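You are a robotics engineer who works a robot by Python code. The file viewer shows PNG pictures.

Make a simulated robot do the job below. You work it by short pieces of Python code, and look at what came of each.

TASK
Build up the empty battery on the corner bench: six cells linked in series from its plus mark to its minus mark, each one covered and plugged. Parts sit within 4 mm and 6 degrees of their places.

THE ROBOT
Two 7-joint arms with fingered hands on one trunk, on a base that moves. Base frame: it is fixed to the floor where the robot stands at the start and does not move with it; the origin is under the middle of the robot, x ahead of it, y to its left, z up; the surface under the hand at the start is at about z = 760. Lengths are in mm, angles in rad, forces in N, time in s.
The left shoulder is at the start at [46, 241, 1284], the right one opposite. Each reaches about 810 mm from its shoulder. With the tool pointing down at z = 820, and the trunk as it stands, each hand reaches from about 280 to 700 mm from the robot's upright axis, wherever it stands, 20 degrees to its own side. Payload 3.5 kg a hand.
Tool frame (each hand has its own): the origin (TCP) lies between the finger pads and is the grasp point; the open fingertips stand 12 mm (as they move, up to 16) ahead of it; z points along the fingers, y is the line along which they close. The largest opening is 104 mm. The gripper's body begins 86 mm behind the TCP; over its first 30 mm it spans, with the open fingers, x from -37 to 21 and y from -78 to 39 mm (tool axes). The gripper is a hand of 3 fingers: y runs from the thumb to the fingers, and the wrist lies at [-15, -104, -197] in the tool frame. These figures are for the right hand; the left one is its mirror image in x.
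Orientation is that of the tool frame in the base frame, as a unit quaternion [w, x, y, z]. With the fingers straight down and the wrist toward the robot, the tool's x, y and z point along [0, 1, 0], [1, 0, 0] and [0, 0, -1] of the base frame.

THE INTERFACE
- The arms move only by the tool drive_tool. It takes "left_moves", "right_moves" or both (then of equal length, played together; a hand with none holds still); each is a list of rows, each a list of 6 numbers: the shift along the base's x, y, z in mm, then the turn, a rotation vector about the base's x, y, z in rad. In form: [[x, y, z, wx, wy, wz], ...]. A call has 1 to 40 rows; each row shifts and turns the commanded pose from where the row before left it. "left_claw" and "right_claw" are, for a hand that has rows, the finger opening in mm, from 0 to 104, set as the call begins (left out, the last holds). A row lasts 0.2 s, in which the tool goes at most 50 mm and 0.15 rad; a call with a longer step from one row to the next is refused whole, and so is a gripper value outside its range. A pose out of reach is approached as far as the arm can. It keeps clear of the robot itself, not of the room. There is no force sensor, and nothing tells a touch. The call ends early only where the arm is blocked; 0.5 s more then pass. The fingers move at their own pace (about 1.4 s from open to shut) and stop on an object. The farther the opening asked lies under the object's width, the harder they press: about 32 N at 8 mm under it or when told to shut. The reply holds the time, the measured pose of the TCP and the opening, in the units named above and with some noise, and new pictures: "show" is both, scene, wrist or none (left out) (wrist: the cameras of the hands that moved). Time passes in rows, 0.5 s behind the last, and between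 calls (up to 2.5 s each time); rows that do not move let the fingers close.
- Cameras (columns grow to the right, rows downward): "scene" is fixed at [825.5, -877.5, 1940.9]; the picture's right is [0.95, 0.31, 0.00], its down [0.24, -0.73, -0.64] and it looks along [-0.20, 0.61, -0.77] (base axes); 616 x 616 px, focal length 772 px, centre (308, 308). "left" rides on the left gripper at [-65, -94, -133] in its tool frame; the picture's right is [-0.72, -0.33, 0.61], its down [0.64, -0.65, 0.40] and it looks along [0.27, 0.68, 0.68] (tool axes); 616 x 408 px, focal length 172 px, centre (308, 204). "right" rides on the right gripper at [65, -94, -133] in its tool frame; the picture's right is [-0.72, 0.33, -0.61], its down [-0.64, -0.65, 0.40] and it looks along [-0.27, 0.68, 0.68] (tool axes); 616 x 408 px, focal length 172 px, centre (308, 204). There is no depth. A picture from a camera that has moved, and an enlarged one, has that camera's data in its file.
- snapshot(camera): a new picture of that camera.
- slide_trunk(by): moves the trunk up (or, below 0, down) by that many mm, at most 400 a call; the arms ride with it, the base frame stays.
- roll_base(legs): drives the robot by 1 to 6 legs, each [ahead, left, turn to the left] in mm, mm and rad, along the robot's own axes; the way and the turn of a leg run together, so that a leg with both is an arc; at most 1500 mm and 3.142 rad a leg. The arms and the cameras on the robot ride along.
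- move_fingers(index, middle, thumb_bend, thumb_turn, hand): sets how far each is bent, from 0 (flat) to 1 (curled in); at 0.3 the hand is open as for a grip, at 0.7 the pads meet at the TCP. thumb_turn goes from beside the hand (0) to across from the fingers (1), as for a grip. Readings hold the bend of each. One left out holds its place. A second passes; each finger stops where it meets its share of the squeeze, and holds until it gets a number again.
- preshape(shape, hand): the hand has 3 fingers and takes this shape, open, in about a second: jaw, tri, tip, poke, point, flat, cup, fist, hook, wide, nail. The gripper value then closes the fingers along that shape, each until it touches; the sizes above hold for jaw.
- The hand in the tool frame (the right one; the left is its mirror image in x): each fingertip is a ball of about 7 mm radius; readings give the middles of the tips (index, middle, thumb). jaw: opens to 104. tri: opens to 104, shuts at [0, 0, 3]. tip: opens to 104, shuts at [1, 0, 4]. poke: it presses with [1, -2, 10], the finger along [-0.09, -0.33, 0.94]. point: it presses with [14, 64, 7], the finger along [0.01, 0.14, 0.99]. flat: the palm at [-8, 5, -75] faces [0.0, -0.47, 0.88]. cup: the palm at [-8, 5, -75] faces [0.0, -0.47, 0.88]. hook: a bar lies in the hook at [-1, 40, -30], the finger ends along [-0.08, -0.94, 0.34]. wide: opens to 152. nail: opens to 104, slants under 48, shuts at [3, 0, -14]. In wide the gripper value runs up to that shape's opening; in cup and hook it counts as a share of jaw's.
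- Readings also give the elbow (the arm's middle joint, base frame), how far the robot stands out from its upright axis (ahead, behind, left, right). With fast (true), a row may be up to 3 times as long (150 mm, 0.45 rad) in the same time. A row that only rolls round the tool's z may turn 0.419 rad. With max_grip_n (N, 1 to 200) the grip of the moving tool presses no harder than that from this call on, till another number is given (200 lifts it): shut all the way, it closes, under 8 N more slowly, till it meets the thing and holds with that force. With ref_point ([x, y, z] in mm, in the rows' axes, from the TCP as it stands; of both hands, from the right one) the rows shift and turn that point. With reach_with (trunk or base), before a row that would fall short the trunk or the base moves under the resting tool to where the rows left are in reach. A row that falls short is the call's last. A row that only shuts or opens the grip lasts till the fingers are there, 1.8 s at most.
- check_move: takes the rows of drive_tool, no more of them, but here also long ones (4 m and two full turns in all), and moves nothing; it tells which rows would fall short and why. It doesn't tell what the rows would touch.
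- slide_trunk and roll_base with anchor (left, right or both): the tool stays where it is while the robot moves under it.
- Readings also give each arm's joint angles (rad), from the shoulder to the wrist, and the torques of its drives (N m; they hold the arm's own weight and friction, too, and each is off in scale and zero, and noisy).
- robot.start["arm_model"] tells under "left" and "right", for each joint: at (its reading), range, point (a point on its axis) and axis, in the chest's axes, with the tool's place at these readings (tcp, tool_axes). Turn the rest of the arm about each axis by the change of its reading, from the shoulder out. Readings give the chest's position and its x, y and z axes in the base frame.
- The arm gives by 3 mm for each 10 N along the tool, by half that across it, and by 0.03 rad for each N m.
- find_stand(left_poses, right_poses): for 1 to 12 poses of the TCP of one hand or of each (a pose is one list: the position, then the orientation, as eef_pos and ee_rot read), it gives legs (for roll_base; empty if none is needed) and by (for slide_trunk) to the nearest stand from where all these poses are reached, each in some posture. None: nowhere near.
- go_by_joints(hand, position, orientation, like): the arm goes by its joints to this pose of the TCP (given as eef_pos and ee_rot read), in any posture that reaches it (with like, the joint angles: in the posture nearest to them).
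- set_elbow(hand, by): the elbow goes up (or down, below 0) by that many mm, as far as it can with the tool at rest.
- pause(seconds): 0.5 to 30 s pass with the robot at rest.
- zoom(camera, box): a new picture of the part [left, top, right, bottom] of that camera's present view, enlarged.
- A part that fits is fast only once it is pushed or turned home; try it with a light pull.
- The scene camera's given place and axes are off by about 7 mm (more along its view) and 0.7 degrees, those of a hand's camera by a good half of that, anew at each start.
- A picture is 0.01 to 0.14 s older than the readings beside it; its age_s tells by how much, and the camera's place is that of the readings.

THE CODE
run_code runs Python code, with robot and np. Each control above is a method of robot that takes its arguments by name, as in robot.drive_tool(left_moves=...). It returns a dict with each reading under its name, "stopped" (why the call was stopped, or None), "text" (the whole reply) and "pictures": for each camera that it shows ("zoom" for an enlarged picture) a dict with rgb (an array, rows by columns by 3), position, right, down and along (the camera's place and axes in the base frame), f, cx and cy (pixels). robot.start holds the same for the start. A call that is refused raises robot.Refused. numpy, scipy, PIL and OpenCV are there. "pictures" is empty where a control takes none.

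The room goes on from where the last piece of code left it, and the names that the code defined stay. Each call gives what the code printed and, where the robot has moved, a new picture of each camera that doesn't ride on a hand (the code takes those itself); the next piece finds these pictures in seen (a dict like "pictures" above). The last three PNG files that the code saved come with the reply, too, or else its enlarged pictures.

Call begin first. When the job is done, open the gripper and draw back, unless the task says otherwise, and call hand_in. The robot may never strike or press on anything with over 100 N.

Request:
begin()

```text
The code runs in /workdir/runs/start0.
t: 0.0
left_eef_pos: [456.2, 263.3, 1042.8]
left_ee_rot: [0.001, 0.707, 0.707, 0.0]
left_opening: 103.7
left_shape: jaw
left_bend: [0.3, 0.3, 0.3, 0.97]
left_fingertips: [[-5.9, 57.8, 2.4], [11.1, 59.5, 4.3], [-0.5, -58.7, 2.6]]
left_joint angles: [0.457, 0.431, -0.113, 2.22, 0.4, -1.864, 0.358]
left_joint torques: [7.99, 3.52, 2.82, 3.38, -0.24, 0.52, 0.04]
left_elbow: [178.8, 364.7, 1038.4]
right_eef_pos: [405.6, -56.7, 1020.9]
right_ee_rot: [0.0, 0.707, 0.708, 0.0]
right_opening: 103.5
right_shape: jaw
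right_bend: [0.3, 0.3, 0.3, 0.97]
right_fingertips: [[5.7, 57.6, 3.2], [-10.9, 58.8, 3.5], [-0.1, -59.7, 2.0]]
right_joint angles: [0.464, -0.007, -0.675, 2.206, -0.18, -2.004, 0.581]
right_joint torques: [7.7, -2.41, 0.52, 3.48, -0.34, 0.54, 0.12]
right_elbow: [183.2, -221.9, 1014.1]
trunk travel left (down, up): [-379.0, 375.0]
robot x, y, heading: [-0.8, -1.3, 0.003]
stands out: [531.0, 240.0, 430.0, 304.0]
chest position: [26.5, 0.8, 1285.3]
chest axes: [[0.9973, 0.0, -0.0728], [0.0, 1.0, 0.0], [0.0728, 0.0, 0.9973]]
at 0 s; pictures: scene
```

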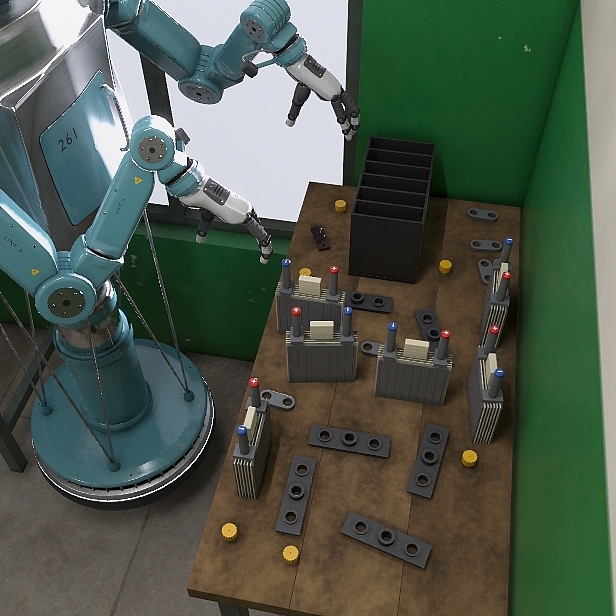

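```python
print(robot.start.keys())
print(robot.start['text'])
print(robot.start['arm_model'])
from PIL import Image
def save(p,name):
    Image.fromarray(p['rgb']).save(name)
r=robot.zoom(camera='scene',box=[290,120,530,360]); save(r['pictures']['zoom'],'z1.png')
print({k:v for k,v in r['pictures']['zoom'].items() if k!='rgb'}, r['pictures']['zoom']['rgb'].shape)
r=robot.zoom(camera='scene',box=[220,240,420,440]); save(r['pictures']['zoom'],'z2.png')
r=robot.zoom(camera='scene',box=[200,360,460,616]); save(r['pictures']['zoom'],'z3.png')
```

```text
dict_keys(['stopped', 'text', 't', 'left_eef_pos', 'left_ee_rot', 'left_opening', 'left_shape', 'left_bend', 'left_fingertips', 'left_joint angles', 'left_joint torques', 'left_elbow', 'right_eef_pos', 'right_ee_rot', 'right_opening', 'right_shape', 'right_bend', 'right_fingertips', 'right_joint angles', 'right_joint torques', 'right_elbow', 'trunk travel left (down, up)', 'robot x, y, heading', 'stands out', 'chest position', 'chest axes', 'pictures', 'arm_model'])
t: 0.0
left_eef_pos: [456.2, 263.3, 1042.8]
left_ee_rot: [0.001, 0.707, 0.707, 0.0]
left_opening: 103.7
left_shape: jaw
left_bend: [0.3, 0.3, 0.3, 0.97]
left_fingertips: [[-5.9, 57.8, 2.4], [11.1, 59.5, 4.3], [-0.5, -58.7, 2.6]]
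left_joint angles: [0.457, 0.431, -0.113, 2.22, 0.4, -1.864, 0.358]
left_joint torques: [7.99, 3.52, 2.82, 3.38, -0.24, 0.52, 0.04]
left_elbow: [178.8, 364.7, 1038.4]
right_eef_pos: [405.6, -56.7, 1020.9]
right_ee_rot: [0.0, 0.707, 0.708, 0.0]
right_opening: 103.5
right_shape: jaw
right_bend: [0.3, 0.3, 0.3, 0.97]
right_fingertips: [[5.7, 57.6, 3.2], [-10.9, 58.8, 3.5], [-0.1, -59.7, 2.0]]
right_joint angles: [0.464, -0.007, -0.675, 2.206, -0.18, -2.004, 0.581]
right_joint torques: [7.7, -2.41, 0.52, 3.48, -0.34, 0.54, 0.12]
right_elbow: [183.2, -221.9, 1014.1]
trunk travel left (down, up): [-379.0, 375.0]
robot x, y, heading: [-0.8, -1.3, 0.003]
stands out: [531.0, 240.0, 430.0, 304.0]
chest position: [26.5, 0.8, 1285.3]
chest axes: [[0.9973, 0.0, -0.0728], [0.0, 1.0, 0.0], [0.0728, 0.0, 0.9973]]
{'left': {'at': [0.4578, 0.4311, -0.11414, 2.21954, 0.39898, -1.86454, 0.35744], 'range': [[-1.15192, 2.96706], [-0.40143, 2.56563], [-2.56563, 2.56563], [0.03491, 2.51327], [-2.86234, 2.86234], [-2.00713, 2.00713], [-3.00197, 3.00197]], 'point': [[20.0, 173.5, 0.0], [20.0, 240.5, 0.0], [56.3, 278.3, -73.7], [167.3, 363.6, -234.4], [235.5, 341.5, -174.2], [327.2, 278.1, -21.2], [363.4, 278.1, -62.6]], 'axis': [[0.0, -1.0, 0.0], [0.897, 0.0, 0.4419], [-0.4015, -0.4179, 0.815], [0.0813, -0.9026, -0.4228], [-0.4843, 0.3349, -0.8082], [-0.2634, -0.9368, -0.2303], [-0.6584, 0.0001, 0.7527]], 'slides': [False, False, False, False, False, False, False], 'tcp': [445.7, 263.0, -210.3], 'tool_axes': [[0.0001, 1.0, 0.0], [0.9973, 0.0, 0.0728], [0.0728, 0.0, -0.9973]]}, 'right': {'at': [0.46408, -0.00628, -0.67492, 2.20679, -0.17942, -2.00434, 0.58137], 'range': [[-1.15192, 2.96706], [-0.40143, 2.56563], [-2.56563, 2.56563], [0.03491, 2.51327], [-2.86234, 2.86234], [-2.00713, 2.00713], [-3.00197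, 3.00197]], 'point': [[20.0, -173.5, 0.0], [20.0, -240.5, 0.0], [60.5, -240.0, -80.9], [175.0, -220.7, -259.6], [223.5, -165.4, -201.6], [279.2, -71.0, -47.3], [315.4, -71.0, -88.7]], 'axis': [[0.0, -1.0, 0.0], [-0.8942, 0.0, -0.4476], [0.4476, 0.0063, -0.8942], [0.5609, -0.7808, 0.2753], [0.2944, 0.4989, 0.8151], [0.4138, -0.8354, 0.3618], [0.6581, -0.0002, -0.753]], 'slides': [False, False, False, False, False, False, False], 'tcp': [397.6, -55.9, -236.4], 'tool_axes': [[-0.0003, 1.0, -0.0005], [0.9974, 0.0004, 0.0724], [0.0724, -0.0005, -0.9974]]}}
{'position': array([ 825.5, -877.5, 1940.9]), 'right': array([0.9511, 0.309 , 0.    ]), 'down': array([ 0.2381, -0.7329, -0.6373]), 'along': array([-0.1969,  0.6062, -0.7706]), 'f': 1981.3, 'cx': 46.2, 'cy': 482.5, 'age_s': 0.02} (616, 616, 3)
at 0 s; pictures: z1.png, z2.png, z3.png
```

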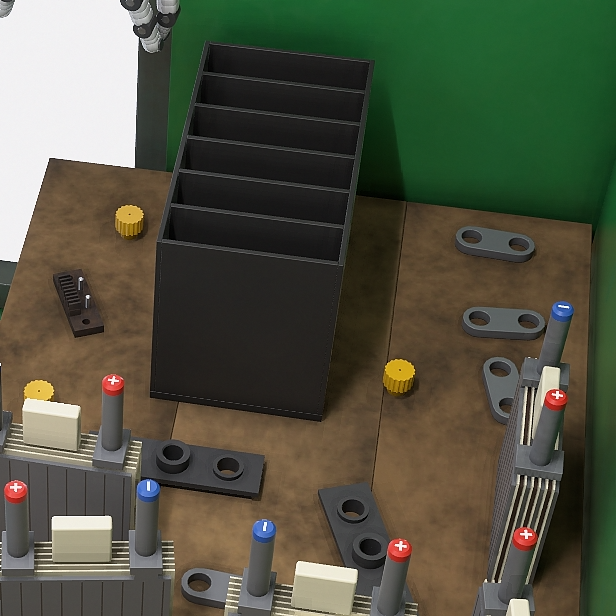

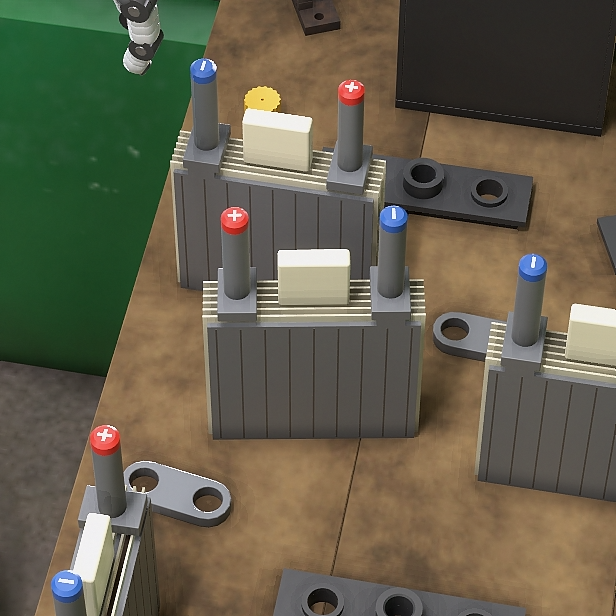

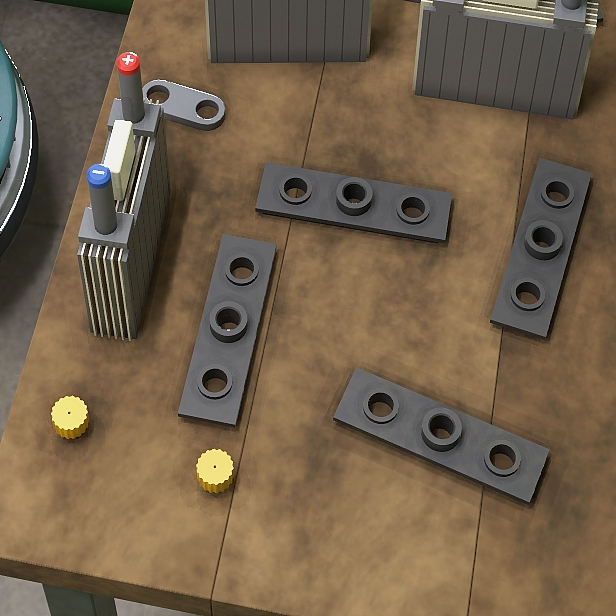

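```python
for c in ['left','right']:
    r=robot.snapshot(camera=c); p=r['pictures'][c]; save(p,c+'.png'); print({k:v for k,v in p.items() if k!='rgb'})
p=robot.start['pictures']['scene'];print({k:v for k,v in p.items() if k!='rgb'})
```

```text
{'position': array([ 360.7,  197.3, 1174.3]), 'right': array([-0.3256, -0.7191, -0.614 ]), 'down': array([-0.6531,  0.6406, -0.4038]), 'along': array([ 0.6836,  0.2695, -0.6783]), 'f': 171.6, 'cx': 308.0, 'cy': 204.0, 'age_s': 0.019}
{'position': array([ 310.3,    8. , 1153.6]), 'right': array([ 0.3265, -0.7187,  0.6138]), 'down': array([-0.6525, -0.6413, -0.4038]), 'along': array([ 0.6839, -0.2686, -0.6783]), 'f': 171.6, 'cx': 308.0, 'cy': 204.0, 'age_s': 0.051}
{'position': array([ 825.5, -877.5, 1940.9]), 'right': array([0.9511, 0.309 , 0.    ]), 'down': array([ 0.2381, -0.7329, -0.6373]), 'along': array([-0.1969,  0.6062, -0.7706]), 'f': 771.9, 'cx': 308.0, 'cy': 308.0, 'age_s': 0.02}
at 0 s; pictures: left.png, right.png
```

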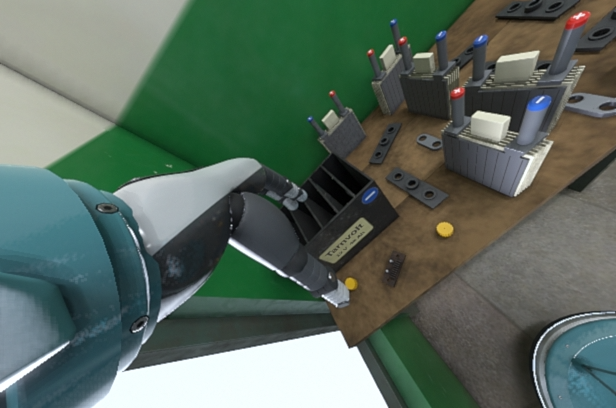

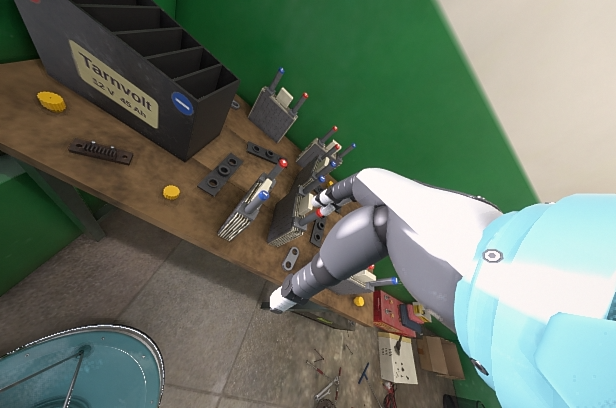

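```python
r=robot.zoom(camera='right',box=[0,0,260,200]); save(r['pictures']['zoom'],'z1.png')
r=robot.zoom(camera='left',box=[280,130,480,330]); save(r['pictures']['zoom'],'z2.png')
r=robot.zoom(camera='left',box=[400,0,616,216]); save(r['pictures']['zoom'],'z3.png')
```

```text
at 0 s; pictures: z1.png, z2.png, z3.png
```

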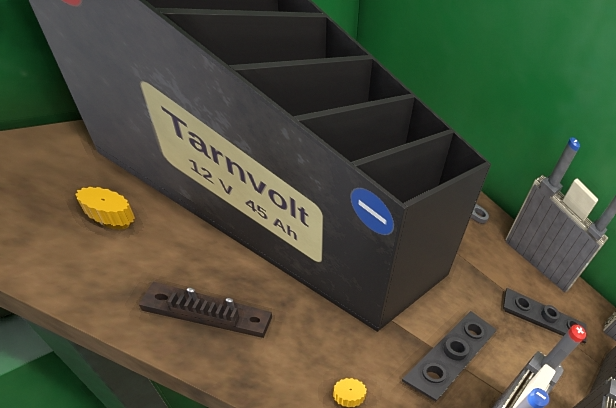

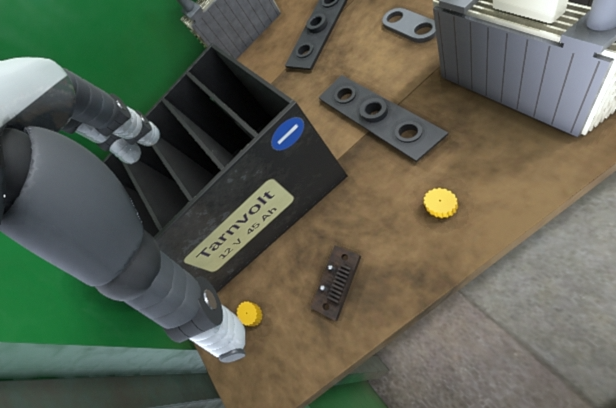

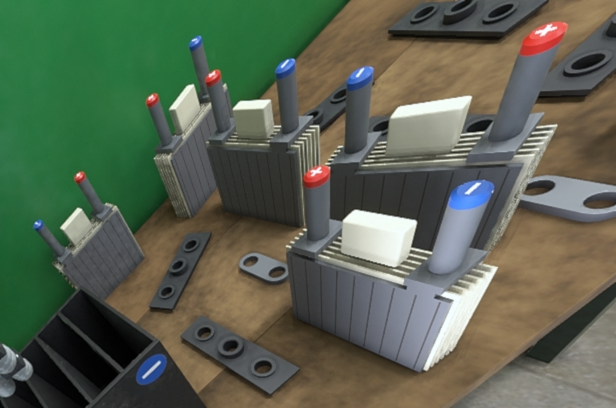

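```python
import numpy as np, cv2
from scipy.spatial.transform import Rotation as Rot
np.set_printoptions(precision=1,suppress=True,linewidth=160)
def ray(p,u,v):
    d=np.array(p['along'])+np.array(p['right'])*(u-p['cx'])/p['f']+np.array(p['down'])*(v-p['cy'])/p['f']
    return np.array(p['position'],float),d/np.linalg.norm(d)
def onz(p,u,v,z):
    o,d=ray(p,u,v); return o+d*(z-o[2])/d[2]
def proj(p,X):
    X=np.asarray(X,float)-p['position']; z=X@p['along']
    return np.stack([p['cx']+p['f']*(X@p['right'])/z,p['cy']+p['f']*(X@p['down'])/z],-1)
def tri(obs):
    A=np.zeros((3,3));b=np.zeros(3)
    for p,u,v in obs:
        o,d=ray(p,u,v);M=np.eye(3)-np.outer(d,d);A+=M;b+=M@o
    X=np.linalg.solve(A,b)
    return X,[round(float(np.linalg.norm(np.cross(X-ray(p,u,v)[0],ray(p,u,v)[1]))),1) for p,u,v in obs]
S0=robot.start['pictures']['scene']
for n,(u,v) in dict(t1=(310,182),t2=(520,207),t3=(189,590),t4=(508,616),caseFL=(349,274),caseFR=(416,283),plugA=(340,207),plugB=(445,268),plugC=(305,274),plugD=(469,459),plugE=(229,533),plugF=(291,555),cov1=(349,441),cov2=(296,494),cov3=(429,459),cov4=(386,539),link1=(483,215),link2=(485,246),link3=(486,271),link4=(277,400),link5=(375,349)).items():
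    print(n,onz(S0,u,v,760))
L0=robot.snapshot(camera='left')['pictures']['left'];R0=robot.snapshot(camera='right')['pictures']['right']
print(tri([(S0,334,269),(L0,457,92),(R0,283,162)]))
print(tri([(S0,286,262),(L0,539,103),(R0,264,195)]))
print(tri([(S0,305,272),(L0,444,229),(R0,171,191)]))
print(tri([(S0,353,214),(L0,375,181),(R0,170,87)]))
print(tri([(S0,424,223),(L0,349,152),(R0,239,79)]))
```

```text
t1 [412.2 409.8 760. ]
t2 [882.5 474.8 760. ]
t3 [ 523.6 -535.3  760. ]
t4 [ 992.  -423.7  760. ]
caseFL [576. 164. 760.]
caseFR [712.9 182.5 760. ]
plugA [501.4 351.  760. ]
plugB [760.8 241.7 760. ]
plugC [489.8 136.  760. ]
plugD [ 888.9 -182.   760. ]
plugE [ 547.9 -431.8  760. ]
plugF [ 653.8 -435.4  760. ]
cov1 [ 684.2 -211.8  760. ]
cov2 [ 628.3 -334.7  760. ]
cov3 [ 823.9 -203.1  760. ]
cov4 [ 789.2 -363.9  760. ]
link1 [808.5 423.8 760. ]
link2 [828.9 330.5 760. ]
link3 [843.1 259.6 760. ]
link4 [ 537.1 -171.   760. ]
link5 [676.2  -5.4 760. ]
(array([577.1,   5.9, 933.6]), [10.1, 7.9, 3.2])
(array([487.9,  -3.6, 932.4]), [12.6, 8.3, 4.8])
(array([478.8, 132.4, 759.9]), [12.4, 8.0, 4.7])
(array([556.1, 187.4, 911.5]), [15.8, 19.5, 24.8])
(array([692.5, 179.2, 913.1]), [21.2, 29.5, 11.6])
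at 0 s; pictures: none, as the robot has not moved
```

```python
for n,(u,v) in dict(w1=(170,342),w2=(252,362),baseR=(214,420),baseF=(120,508)).items(): print(n,onz(S0,u,v,0))
r=robot.zoom(camera='scene',box=[205,490,308,593]); save(r['pictures']['zoom'],'z1.png')
r=robot.zoom(camera='scene',box=[270,295,373,398]); save(r['pictures']['zoom'],'z2.png')
r=robot.zoom(camera='scene',box=[342,128,445,231]); save(r['pictures']['zoom'],'z3.png')
```

```text
w1 [-40.7 383.    0. ]
w2 [232.1 390.4   0. ]
baseR [199.9 162.    0. ]
baseF [  64.6 -170.1    0. ]
at 0 s; pictures: z1.png, z2.png, z3.png
```

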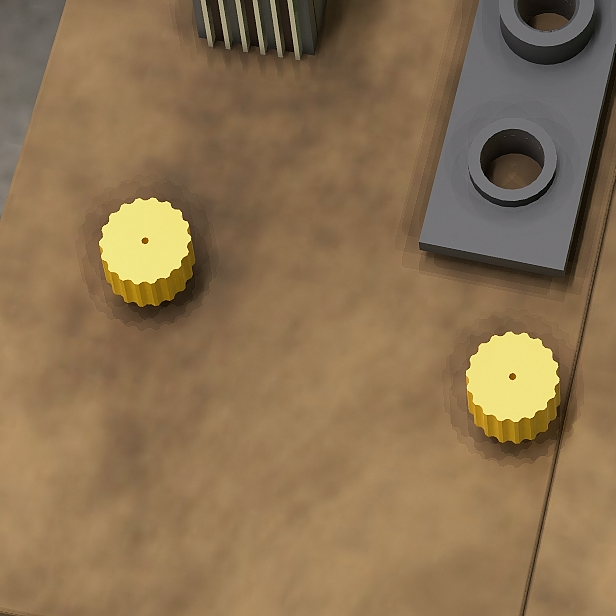

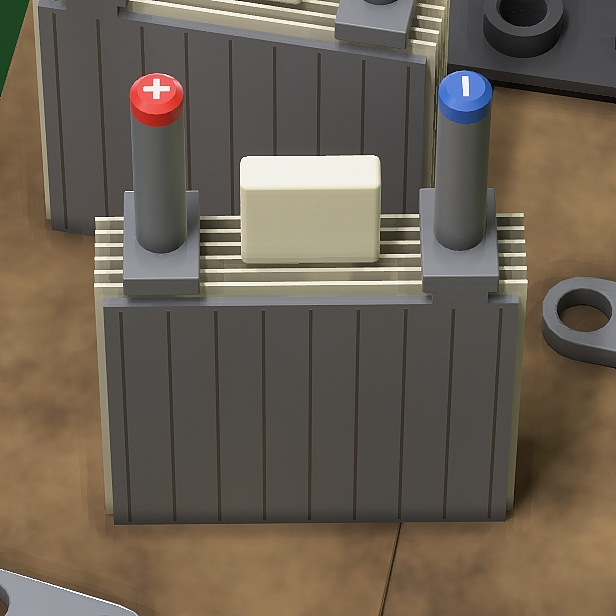

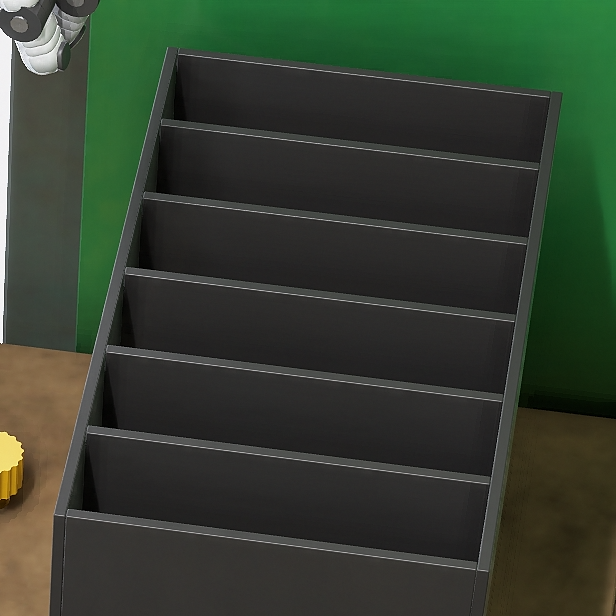

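```python
def zoom_at(cam,u,v,half):
    W,H=(616,616) if cam=='scene' else (616,408)
    hw=half*W/H; hh=half
    u=min(max(u,hw),W-hw); v=min(max(v,hh),H-hh)
    return robot.zoom(camera=cam,box=[int(round(u-hw)),int(round(v-hh)),int(round(u+hw)),int(round(v+hh))])['pictures']['zoom']
def cmask(rgb,kind):
    hsv=cv2.cvtColor(rgb,cv2.COLOR_RGB2HSV).astype(int);h,s,v=hsv[...,0],hsv[...,1],hsv[...,2]
    if kind=='r': return ((h<7)|(h>168))&(s>110)&(v>70)
    if kind=='b': return (h>102)&(h<125)&(s>110)&(v>70)
    if kind=='y': return (h>17)&(h<34)&(s>105)&(v>150)
def detect(p,kind,uv,maxd=200):
    rgb=p['rgb'];m=cmask(rgb,kind).astype(np.uint8)
    m=cv2.morphologyEx(m,cv2.MORPH_OPEN,np.ones((2,2),np.uint8))
    mc=cv2.morphologyEx(m,cv2.MORPH_CLOSE,np.ones((7,7),np.uint8))
    n,lab,st,cen=cv2.connectedComponentsWithStats(mc)
    c=[(np.hypot(*(cen[i]-uv)),i) for i in range(1,n) if st[i,4]>150]
    if not c: return None
    d,i=min(c)
    if d>maxd: return None
    x,y,w,h,_=st[i]
    if x==0 or y==0 or x+w>=rgb.shape[1] or y+h>=rgb.shape[0]: return None
    pts=np.argwhere(lab==i)[:,::-1].astype(np.int32);hull=np.zeros(m.shape,np.uint8);cv2.fillConvexPoly(hull,cv2.convexHull(pts),1)
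    f=rgb.astype(float)
    if kind in 'rb':
        hull=cv2.erode(hull,np.ones((3,3),np.uint8))>0
        ch=f[...,1] if kind=='r' else f[...,0]
        lo=np.percentile(ch[hull],50);hi=np.percentile(ch[hull],99)
        if hi-lo<50: return None
        w=np.clip((ch-(lo+.45*(hi-lo)))/(.3*(hi-lo)),0,1)*hull
    else:
        ch=cv2.GaussianBlur(f[...,1],(0,0),0.8)
        k=max(9,int(min(w,h)/6))|1
        bh=cv2.morphologyEx(ch.astype(np.float32),cv2.MORPH_BLACKHAT,cv2.getStructuringElement(cv2.MORPH_ELLIPSE,(k,k)))
        hull=cv2.erode(hull,np.ones((k,k),np.uint8))>0
        bh=bh*hull
        if bh.max()<40: return None
        w=np.clip(bh-.5*bh.max(),0,None)
    n2,lab2,st2,_=cv2.connectedComponentsWithStats((w>0).astype(np.uint8))
    if n2<2: return None
    j=1+np.argmax([w[lab2==j].sum() for j in range(1,n2)]);w=w*(lab2==j)
    yy,xx=np.mgrid[:m.shape[0],:m.shape[1]]
    return np.array([(w*xx).sum()/w.sum()+.5,(w*yy).sum()/w.sum()+.5])
feat0={'G1r':(334,269),'G1b':(286,262),'G2r':(296,311),'G2b':(347,311),'G3r':(446,334),'G3b':(392,326),'G4r':(254,383),'G4b':(242,431),'G5r':(506,276),'G5b':(509,242),'G6r':(495,329),'G6b':(498,374),
 'PAy':(340,204),'PBy':(445,265),'PCy':(305,273),'PDy':(469,456),'PEy':(229,530),'PFy':(291,553)}
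OBS=[];crops=[]
def lite(p): return {k:v for k,v in p.items() if k!='rgb'}
def crop(p,uv,h=40,name=''):
    im=p['rgb'].copy();cv2.drawMarker(im,(int(uv[0]),int(uv[1])),(0,255,0),cv2.MARKER_CROSS,7,1)
    c=cv2.getRectSubPix(im,(2*h,2*h),(float(uv[0]),float(uv[1])));c=cv2.resize(c,(120,120));cv2.putText(c,name,(2,12),0,.4,(255,255,255),1);return c
def sheet(cs,name,n=8):
    cs=list(cs)
    while len(cs)%n: cs.append(np.zeros_like(cs[0]))
    Image.fromarray(np.vstack([np.hstack(cs[i:i+n]) for i in range(0,len(cs),n)])).save(name)
for n,(u,v) in feat0.items():
    p=zoom_at('scene',u,v,51); uv0=proj(p,onz(S0,u,v,800)); uv=detect(p,n[-1],uv0,40)
    if uv is None: print(n,'none');continue
    OBS.append(('scene',n,lite(p),uv)); crops.append(crop(p,uv,50,n))
sheet(crops,'s.png',6)
```

```text
at 0 s; pictures: s.png
```

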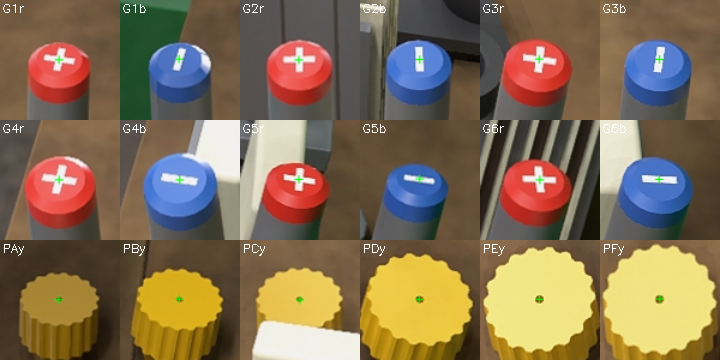

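```python
ST=dict(robot.start)
def upd(r):
    for k,v in r.items():
        if k not in('pictures',): ST[k]=v
    if r.get('stopped'): print('STOPPED:',r['stopped'])
    return r
def q2R(q): return Rot.from_quat([q[1],q[2],q[3],q[0]]).as_matrix()
def R2q(R):
    q=Rot.from_matrix(R).as_quat(); return [float(q[3]),float(q[0]),float(q[1]),float(q[2])]
def pose(h='right'): return np.array(ST[h+'_eef_pos'],float),q2R(ST[h+'_ee_rot'])
RD=np.array([[0,1,0],[1,0,0],[0,0,-1.]])
def Rz(deg): return Rot.from_euler('z',deg,degrees=True).as_matrix()
def Rdown(yaw,tx=0,ty=0):
    # yaw = heading of tool y in the base (deg); tx, ty tilts about tool x / y
    return Rz(yaw)@RD@Rot.from_euler('xy',[tx,ty],degrees=True).as_matrix()
def rows_to(p0,R0,p1,R1,v=40,w=.12):
    d=np.array(p1,float)-p0; rv=Rot.from_matrix(R1@R0.T).as_rotvec()
    n=max(1,int(np.ceil(max(np.linalg.norm(d)/v,np.linalg.norm(rv)/w))))
    return [[float(a) for a in np.r_[d/n,rv/n]]]*n
def drive(h,rows,claw=None,**kw):
    r=None
    for i in range(0,len(rows),40):
        a={h+'_moves':rows[i:i+40]}
        if claw is not None and i==0: a[h+'_claw']=float(claw)
        r=upd(robot.drive_tool(**a,**kw))
        if r['stopped']: break
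    return r
def goto(p1=None,R1=None,h='right',claw=None,v=40,w=.12,say=True,**kw):
    p0,R0=pose(h)
    if p1 is None:p1=p0
    if R1 is None:R1=R0
    r=drive(h,rows_to(p0,R0,p1,R1,v,w),claw,**kw)
    p,R=pose(h)
    if say: print(h,'at',p,'err',p-p1,'rot err %.2f deg'%np.degrees(Rot.from_matrix(R@R1.T).magnitude()),'open',ST[h+'_opening'],'t',ST['t'])
    return r
def chk(wps,h='right'):
    p0,R0=pose(h);rows=[]
    for p1,R1 in wps:
        rows+=rows_to(p0,R0,p1,R1,300,.8);p0,R0=np.array(p1,float),R1
    r=robot.check_move(**{h+'_moves':rows});print(r['text'])
def snap(cam):
    r=upd(robot.snapshot(camera=cam));p=r['pictures'][cam]
    if cam!='scene': p['tcp'],p['R']=pose(cam)
    return p
r=robot.snapshot(camera='right');print(r['text'])
P=[]
for i in range(8):
    r=robot.snapshot(camera='right');p=r['pictures']['right'];print(r.get('right_eef_pos'),r.get('right_ee_rot'),np.round(p['position'],2).tolist(),np.round(p['along'],4).tolist())
r=robot.zoom(camera='right',box=[0,0,100,100]);print(r['text']);print(lite(r['pictures']['zoom']))
```

```text
taken
None None [310.3, 8.0, 1153.6] [0.6839, -0.2686, -0.6783]
None None [310.3, 8.0, 1153.6] [0.6839, -0.2686, -0.6783]
None None [310.3, 8.0, 1153.6] [0.6839, -0.2686, -0.6783]
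None None [310.3, 8.0, 1153.6] [0.6839, -0.2686, -0.6783]
None None [310.3, 8.0, 1153.6] [0.6839, -0.2686, -0.6783]
None None [310.3, 8.0, 1153.6] [0.6839, -0.2686, -0.6783]
None None [310.3, 8.0, 1153.6] [0.6839, -0.2686, -0.6783]
None None [310.3, 8.0, 1153.6] [0.6839, -0.2686, -0.6783]
4.08 times; it has an f, cx and cy of its own
{'position': array([ 310.3,    8. , 1153.6]), 'right': array([ 0.3, -0.7,  0.6]), 'down': array([-0.7, -0.6, -0.4]), 'along': array([ 0.7, -0.3, -0.7]), 'f': 700.1, 'cx': 1256.6, 'cy': 832.3, 'age_s': 0.051}
at 0 s; pictures: 042_zoom.png
```

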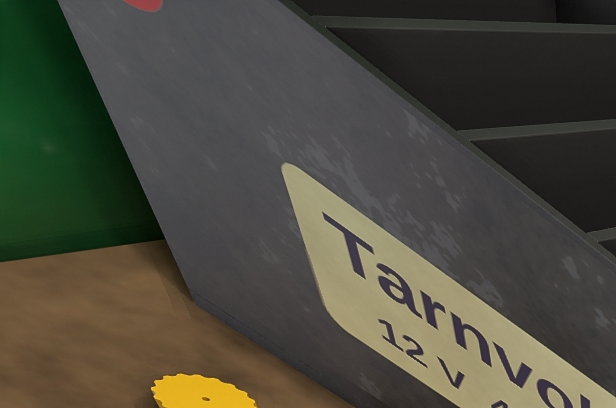

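```python
A=[];C=[]
for i in range(10):
    r=upd(robot.pause(seconds=.5));p,R=pose();A.append(np.r_[p,np.degrees(Rot.from_matrix(R@RD.T).as_rotvec())])
    c=robot.snapshot(camera='right')['pictures']['right'];M=np.stack([c['right'],c['down'],c['along']],1)
    C.append(np.r_[R.T@(c['position']-p),np.degrees(Rot.from_matrix(R.T@M).as_rotvec())])
with np.printoptions(precision=3): print(np.mean(A,0),np.std(A,0));print(np.mean(C,0),np.std(C,0))
print(r['text'])
chk([([450,-200,1080],Rdown(0)),([520,-300,1080],Rdown(45)),([560,-150,1080],Rdown(90))])
```

```text
[ 405.6    -56.7   1020.89     0.       0.       0.081] [0.   0.   0.03 0.   0.   0.  ]
[  64.835  -95.208 -132.62   -38.921   47.899  134.405] [0.    0.    0.04  0.002 0.003 0.001]
t: 5.1
left_eef_pos: [456.2, 263.3, 1042.8]
left_ee_rot: [0.001, 0.707, 0.707, 0.0]
left_opening: 103.7
left_shape: jaw
left_bend: [0.3, 0.3, 0.3, 0.97]
left_fingertips: [[-5.9, 57.8, 2.4], [11.1, 59.5, 4.3], [-0.5, -58.7, 2.6]]
left_joint angles: [0.457, 0.431, -0.113, 2.22, 0.4, -1.864, 0.358]
left_joint torques: [7.98, 3.41, 2.81, 3.41, -0.21, 0.54, 0.03]
left_elbow: [178.8, 364.7, 1038.4]
right_eef_pos: [405.6, -56.7, 1020.9]
right_ee_rot: [0.0, 0.707, 0.708, 0.0]
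right_opening: 103.5
right_shape: jaw
right_bend: [0.3, 0.3, 0.3, 0.97]
right_fingertips: [[5.7, 57.6, 3.2], [-10.9, 58.8, 3.5], [-0.1, -59.7, 2.0]]
right_joint angles: [0.464, -0.007, -0.675, 2.206, -0.18, -2.004, 0.581]
right_joint torques: [7.75, -2.22, 0.34, 3.75, -0.36, 0.54, 0.09]
right_elbow: [183.2, -221.9, 1014.1]
trunk travel left (down, up): [-379.0, 375.0]
robot x, y, heading: [-0.8, -1.3, 0.003]
stands out: [531.0, 240.0, 430.0, 304.0]
chest position: [26.5, 0.8, 1285.3]
chest axes: [[0.9973, 0.0, -0.0728], [0.0, 1.0, 0.0], [0.0728, 0.0, 0.9973]]
right hand would fall short: row 1, 2, 3 (row 1: the arm would meet the robot's body; short by 89.0 mm and 0.0 rad; another posture of the arm reaches the last pose; with reach_with the robot looks for a place from which the rows are in reach)
right fingertips at the last pose, as now bent (base frame): [[554.0, -91.0, 1076.0], [571.0, -90.0, 1075.0], [560.0, -208.0, 1078.0]]
at 5 s; pictures: scene
```

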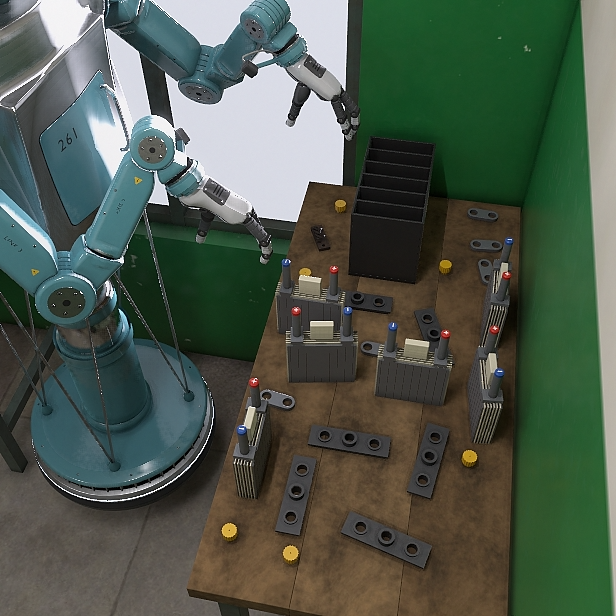

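```python
PTS={}
for c,n,p,uv in OBS:
    PTS[n]=onz(p,*uv,933 if n[0]=='G' else 780)
off=np.array([577.1,5.9,933.6])-PTS['G1r'];print(off)
for n in PTS: PTS[n]=PTS[n]+off*[1,1,0]
VIEW=[0]
def collect(cam,names=None,tol=25,corr=None):
    base=snap(cam);VIEW[0]+=1;cs=[]
    pc=corr(base) if corr else base
    for n in (names or PTS):
        X=PTS[n];z=(X-pc['position'])@pc['along']
        if z<60: continue
        u,v=proj(pc,X)
        if not(15<u<601 and 15<v<393) or np.linalg.norm(X-pc['position'])>650: continue
        half=max(34,min(100,172*45/z))
        p=zoom_at(cam,u,v,half);p['tcp'],p['R']=base['tcp'],base['R'];p['view']=VIEW[0]
        pz=corr(p) if corr else p
        uv=detect(p,n[-1],proj(pz,X),tol*p['f']/z)
        if uv is None: continue
        OBS.append((cam,n,lite(p),uv));cs.append(crop(p,uv,int(max(25,18*p['f']/z)),n+' v%d'%VIEW[0]))
    return base,cs
b1,c1=collect('right');b2,c2=collect('left');sheet(c1+c2,'s.png')
for wp in [([520,-150,1040],Rdown(0)),([560,-150,1040],Rdown(45)),([560,-150,1040],Rdown(90)),([560,-100,1040],Rdown(-30)),([560,100,1040],Rdown(60)),([560,100,1040],Rdown(90)),([500,-350,1040],Rdown(0)),([500,-350,1040],Rdown(60))]:
    print(wp[0]);chk([wp])
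```

```text
[ -6.6 -10.7   0.6]
[520, -150, 1040]
every row is in reach
right fingertips at the last pose, as now bent (base frame): [[578.0, -143.0, 1036.0], [579.0, -160.0, 1035.0], [461.0, -149.0, 1038.0]]
[560, -150, 1040]
every row is in reach
right fingertips at the last pose, as now bent (base frame): [[597.0, -104.0, 1036.0], [610.0, -115.0, 1035.0], [518.0, -191.0, 1038.0]]
[560, -150, 1040]
every row is in reach
right fingertips at the last pose, as now bent (base frame): [[554.0, -91.0, 1037.0], [571.0, -90.0, 1036.0], [560.0, -208.0, 1038.0]]
[560, -100, 1040]
every row is in reach
right fingertips at the last pose, as now bent (base frame): [[613.0, -123.0, 1036.0], [606.0, -138.0, 1035.0], [509.0, -70.0, 1038.0]]
[560, 100, 1040]
every row is in reach
right fingertips at the last pose, as now bent (base frame): [[584.0, 154.0, 1037.0], [599.0, 146.0, 1036.0], [530.0, 50.0, 1038.0]]
[560, 100, 1040]
every row is in reach
right fingertips at the last pose, as now bent (base frame): [[554.0, 159.0, 1037.0], [571.0, 160.0, 1036.0], [560.0, 42.0, 1038.0]]
[500, -350, 1040]
every row is in reach
right fingertips at the last pose, as now bent (base frame): [[558.0, -343.0, 1037.0], [559.0, -360.0, 1036.0], [441.0, -349.0, 1038.0]]
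[500, -350, 1040]
every row is in reach
right fingertips at the last pose, as now bent (base frame): [[524.0, -296.0, 1037.0], [539.0, -304.0, 1036.0], [470.0, -400.0, 1038.0]]
at 5 s; pictures: scene, s.png
```

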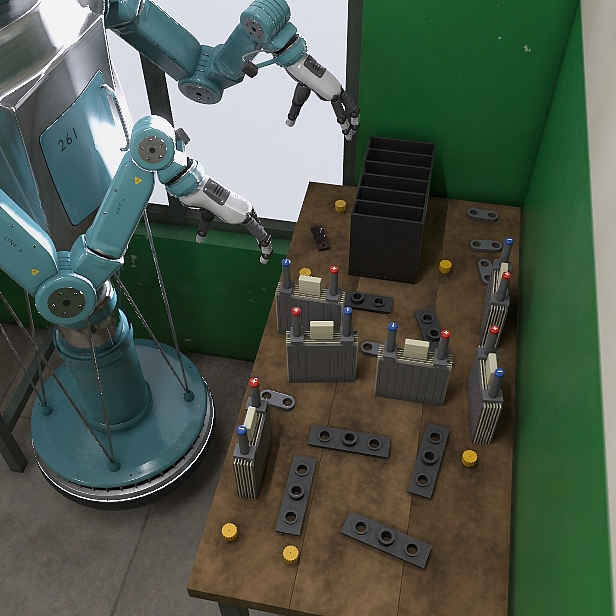

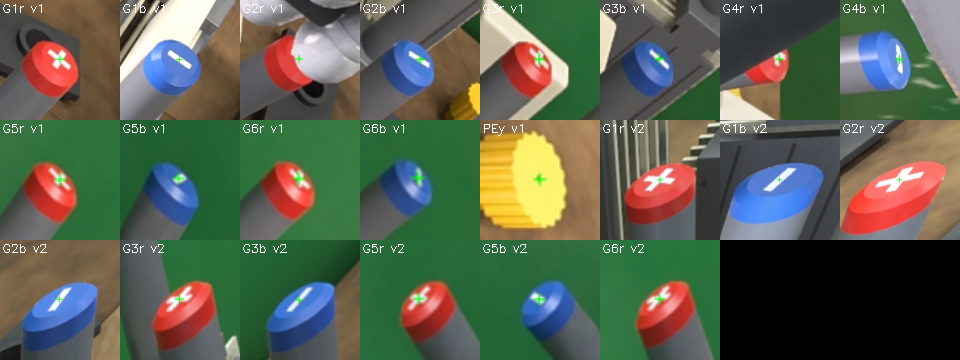

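```python
cs=[];BASES=[]
for wp in [([520,-150,1030],Rdown(0)),([520,-330,1020],Rdown(0)),([560,-330,1020],Rdown(60)),([600,-180,1020],Rdown(90)),([600,-120,1020],Rdown(45)),([620,-100,1020],Rdown(-25))]:
    goto(*wp);b,c=collect('right');cs+=c;BASES.append(b)
    M=np.stack([b['right'],b['down'],b['along']],1);print(b['R'].T@(b['position']-b['tcp']),ST['robot x, y, heading'],ST['chest position'],ST['right_joint angles'])
sheet(cs,'s.png',12)
Image.fromarray(np.vstack([np.hstack([b['rgb'] for b in BASES[i:i+2]]) for i in (0,2,4)])).save('v.png')
```

```text
right at [ 521.2 -149.9 1029.5] err [ 1.2  0.1 -0.5] rot err 0.16 deg open 103.5 t 6.4
[  64.1  -94.6 -132.4] [-0.8, -1.3, 0.003] [26.4, 1.0, 1285.3] [0.703, 0.258, -0.485, 1.906, 0.227, -1.766, 0.546]
right at [ 518.8 -329.6 1020.7] err [-1.2  0.4  0.7] rot err 0.14 deg open 103.5 t 7.9
[  64.8  -94.5 -132.5] [-0.8, -1.3, 0.003] [26.6, 1.1, 1285.3] [0.534, 0.593, -0.124, 1.883, 0.552, -1.583, 0.272]
right at [ 560.3 -329.6 1020.2] err [0.3 0.4 0.2] rot err 0.19 deg open 103.5 t 10.1
[  64.4  -95.1 -132.9] [-0.8, -1.3, 0.003] [26.6, 0.8, 1285.3] [0.922, 0.6, -0.264, 1.169, 1.201, -1.59, -0.96]
right at [ 601.1 -179.9 1019.5] err [ 1.1  0.1 -0.5] rot err 0.16 deg open 103.6 t 11.6
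[  65.9  -96.4 -133.6] [-0.8, -1.3, 0.003] [26.3, 0.4, 1285.3] [1.312, 0.194, -0.487, 0.506, 1.168, -1.628, -1.456]
right at [ 598.3 -119.  1019.6] err [-1.7  1.  -0.4] rot err 0.64 deg open 103.6 t 13.5
[  64.4  -94.8 -134.9] [-0.8, -1.3, 0.003] [26.7, 0.8, 1285.3] [0.955, 0.236, -0.48, 1.319, 0.782, -1.412, -0.311]
right at [ 620.7 -101.8 1020. ] err [ 0.7 -1.8  0. ] rot err 0.43 deg open 103.6 t 16.2
[  64.3  -95.8 -133.2] [-0.8, -1.3, 0.003] [26.5, 0.6, 1284.9] [1.025, 0.017, -0.674, 1.236, 0.028, -1.653, 0.979]
at 16 s; pictures: scene, s.png, v.png
```

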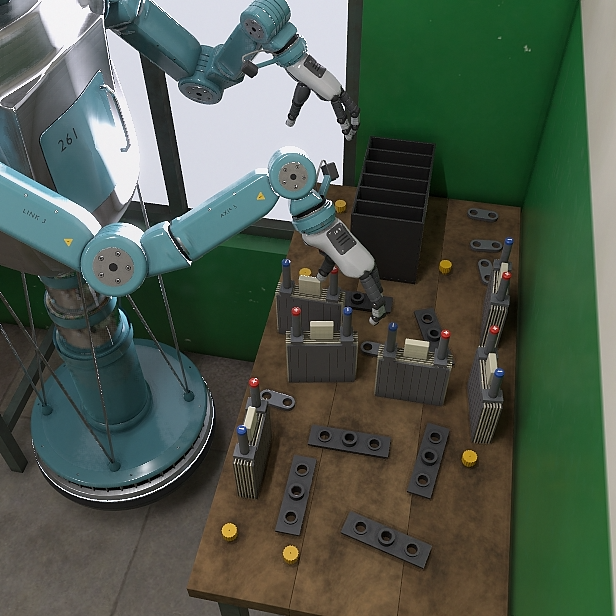

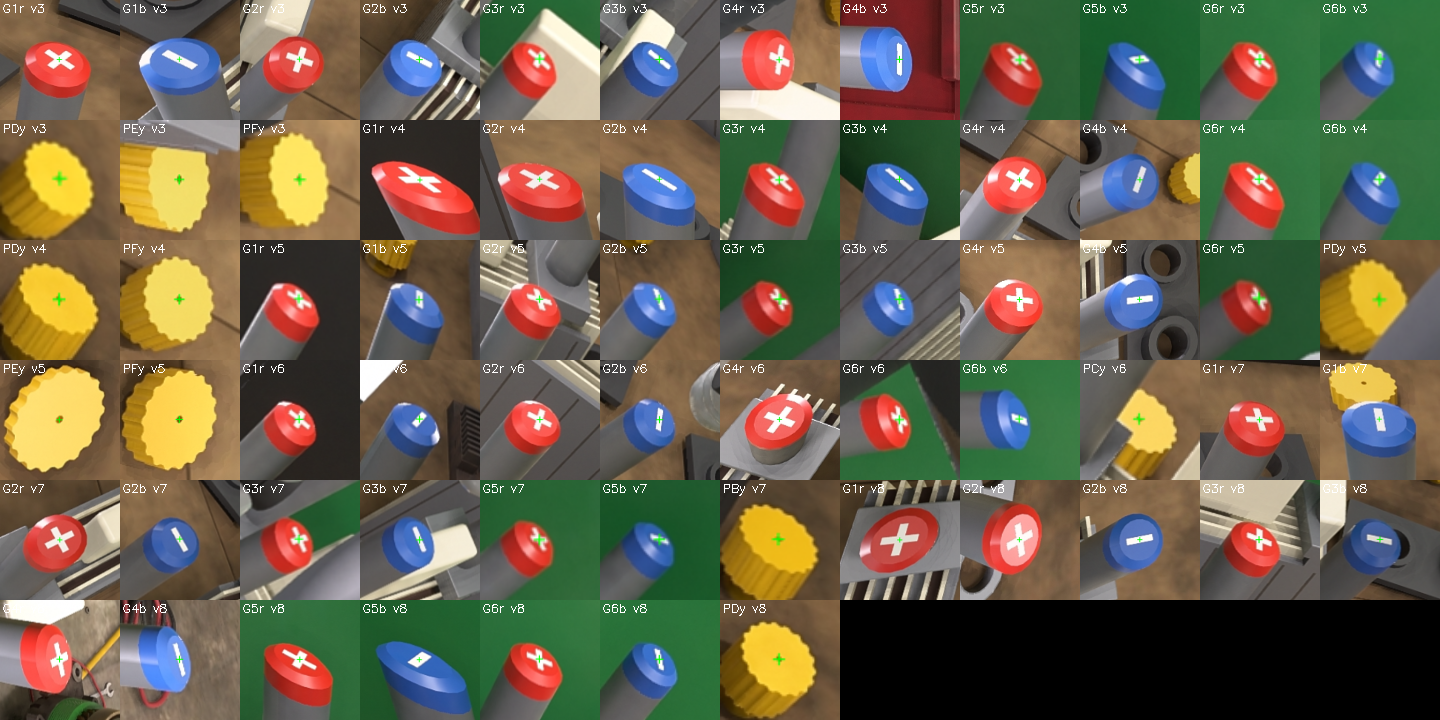

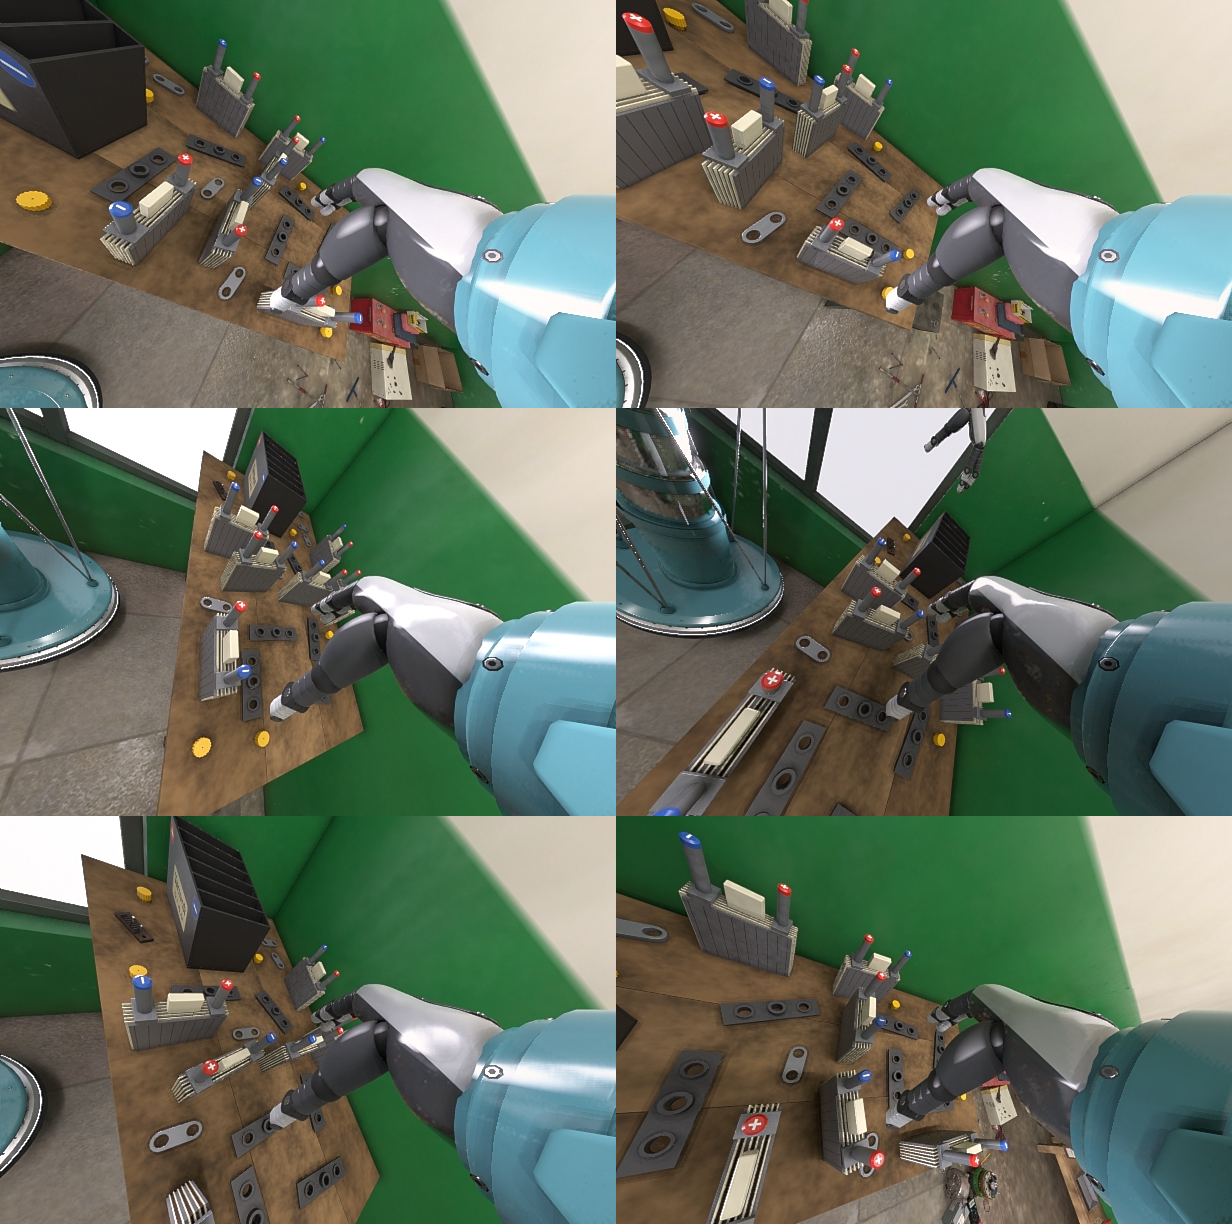

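```python
from scipy.optimize import least_squares
def Mof(p): return np.stack([p['right'],p['down'],p['along']],1)
def withpose(p,o,M):
    q=dict(p);q['position']=o;q['right'],q['down'],q['along']=M.T;return q
def ortho(M):
    U,_,V=np.linalg.svd(M);return U@V
M0=ortho(np.array([[-0.72,0.33,-0.61],[-0.64,-0.65,0.40],[-0.27,0.68,0.68]]).T);T0=np.array([65,-94,-133.])
def apply(p,c,mode='cam',cam='right'):
    M=ortho(Mof(p));o=np.array(p['position'],float)
    if mode=='tcp' and cam=='right': M=p['R']@M0;o=p['tcp']+p['R']@T0
    return withpose(p,o+M@c[:3],M@Rot.from_rotvec(np.radians(c[3:6])).as_matrix())
def BA(mode='cam',perview=None,obs=None):
    obs=obs or OBS
    names=sorted({o[1] for o in obs});views=sorted({o[2]['view'] for o in obs if o[0]!='scene'})
    nv=len(views) if perview else 0
    x0=np.r_[np.zeros(18),np.concatenate([PTS[n] for n in names]),np.zeros(6*nv)]
    ci={'scene':0,'right':6,'left':12}
    def res(x,raw=False):
        out=[];pv=x[18+3*len(names):].reshape(-1,6)
        for cam,n,p,uv in obs:
            c=x[ci[cam]:ci[cam]+6].copy()
            if perview and cam!='scene': c=c+pv[views.index(p['view'])]
            q=apply(p,c,mode,cam);X=x[18+3*names.index(n):][:3]
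            z=(X-q['position'])@q['along'];out.append((proj(q,X)-uv)*z/p['f'])
        out=np.array(out)
        if raw: return out
        pri=np.r_[x[:3]/10,x[3:6]/.7,x[6:9]/4,x[9:12]/.4,x[12:15]/4,x[15:18]/.4]
        zs=np.array([x[18+3*i+2] for i,n in enumerate(names) if n[0]=='G']);zp=np.array([x[18+3*i+2] for i,n in enumerate(names) if n[0]=='P'])
        e=[out.ravel()/.25,pri,(zs-zs.mean())/.1,(zp-zp.mean())/.1]
        if perview: e.append((pv/np.array([perview[0]]*3+[perview[1]]*3)).ravel())
        return np.concatenate(e)
    s=least_squares(res,x0,loss='soft_l1',f_scale=2,max_nfev=40)
    r=res(s.x,True);e=np.linalg.norm(r,axis=1)
    with np.printoptions(precision=2):
        print(mode,perview,'cost',round(s.cost,1),'median',np.median(e).round(2),'cams',s.x[:18].reshape(3,6))
        if perview: print(s.x[18+3*len(names):].reshape(-1,6))
    return s.x,names,e
for mode in('cam','tcp'): x,names,e=BA(mode)
x,names,e=BA('cam',(.7,.15))
print([(OBS[i][0],OBS[i][1],OBS[i][2].get('view'),e[i].round(1)) for i in np.argsort(-e)[:10]])
for i,n in enumerate(names):print(n,x[18+3*i:][:3])
```

```text
cam None cost 196.9 median 0.28 cams [[-9.14  4.37 18.65  0.4  -0.62  0.04]
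 [-7.39  1.42  2.31  0.31 -0.16 -0.02]
 [ 5.2   5.68  1.77 -0.08 -0.25 -0.33]]
tcp None cost 198.5 median 0.33 cams [[-8.57  3.6  14.71  0.6  -0.61  0.16]
 [-2.84 -1.76 -2.92  0.37  0.13  0.11]
 [ 0.79  1.55 -1.71  0.03 -0.23 -0.37]]
cam (0.7, 0.15) cost 170.6 median 0.1 cams [[-4.6  12.13  2.97  0.51 -0.42  0.36]
 [-1.18 -1.16  7.07  0.02  0.07  0.19]
 [ 1.48 -1.97  8.41  0.21 -0.12 -0.14]]
[[-1.45 -3.52  0.97  0.05 -0.03  0.04]
 [-0.1   0.26  0.06  0.03 -0.02 -0.02]
 [-0.16 -2.41  0.96  0.1  -0.02  0.1 ]
 [ 1.16 -0.28  0.    0.09 -0.01  0.02]
 [ 0.9   7.67 -4.2  -0.09  0.04 -0.  ]
 [-0.26  9.12 -6.58 -0.21 -0.05 -0.05]
 [ 0.87  5.16 -0.19 -0.05  0.11 -0.11]
 [-3.14 -6.85  1.83  0.09 -0.03  0.02]]
[('right', 'G4r', 1, np.float64(1.8)), ('right', 'G2r', 1, np.float64(0.8)), ('right', 'G6b', 1, np.float64(0.4)), ('right', 'PEy', 1, np.float64(0.3)), ('scene', 'G6b', None, np.float64(0.3)), ('right', 'G1b', 1, np.float64(0.3)), ('scene', 'PEy', None, np.float64(0.3)), ('left', 'G1b', 2, np.float64(0.3)), ('right', 'G1b', 5, np.float64(0.2)), ('scene', 'G5b', None, np.float64(0.2))]
G1b [485.5  -2.7 937.9]
G1r [571.6   6.7 938.4]
G2b [620.8 -76.9 938.5]
G2r [ 538.3 -103.9  938.4]
G3b [701.4 -87.  938.5]
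G3r [787.5 -76.5 938.6]
G4b [ 534.4 -347.   938.6]
G4r [ 521.8 -261.4  938.6]
G5b [854.2 170.3 938.5]
G5r [862.8  84.  938.5]
G6b [ 882.9 -127.4  938.9]
G6r [862.  -43.2 938.5]
PAy [486.9 346.6 773.2]
PBy [745.2 235.  773.2]
PCy [476.9 126.4 773.2]
PDy [ 872.6 -190.5  773.2]
PEy [ 535.  -436.1  773.2]
PFy [ 639.3 -441.7  773.2]
at 16 s; pictures: none, as the robot has not moved
```

```python
OBS=[o for o in OBS if not(o[0]=='right' and o[2].get('view')==1 and o[1] in('G4r','G2r'))]
x,names,e=BA('cam')
for i,n in enumerate(names):PTS[n]=x[18+3*i:][:3]
wps=[([600,-150,1030],Rdown(0,25,0)),([600,-200,1030],Rdown(20,0,25)),([600,-120,1030],Rdown(20,0,-25)),([560,-150,1030],Rdown(45,-20,0)),([600,-50,1030],Rdown(70,30,0)),([560,50,1030],Rdown(80,0,0))]
chk(wps)
for w in wps: print(w[1][:,2],w[1]@[-15,-104,-197]+w[0],w[1]@[65,-94,-133]+w[0])
```

```text
cam None cost 303.1 median 0.36 cams [[-7.81 -2.52 16.39  0.1  -0.67  0.08]
 [-7.65  1.51  2.38  0.3  -0.16  0.  ]
 [ 4.09  5.99  1.85 -0.08 -0.18 -0.25]]
right hand would fall short: row 7, 8 (row 7: the arm is stretched; short by 11.0 mm and 0.087 rad; another posture of the arm reaches the last pose; with reach_with the robot looks for a place from which the rows are in reach)
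right fingertips at the last pose, as now bent (base frame): [[564.0, 109.0, 1027.0], [581.0, 107.0, 1026.0], [550.0, -7.0, 1028.0]]
[-0.4  0.  -0.9] [ 589.  -165.  1252.5] [ 571.   -85.  1190.3]
[-0.1  0.4 -0.9] [ 535.4 -326.6 1202.2] [ 510.7 -229.6 1178. ]
[ 0.1 -0.4 -0.9] [ 478.4  -90.1 1214.9] [ 472.3  -44.  1123.1]
[ 0.2  0.2 -0.9] [ 453.9 -277.4 1179.5] [ 419.4 -198.7 1122.8]
[-0.2 -0.5 -0.9] [ 617.   -47.2 1252.6] [ 533.8  -41.8 1192.2]
[ 0.  0. -1.] [ 556.7  -55.  1227. ] [ 479.7  -31.3 1163. ]
at 16 s; pictures: scene
```

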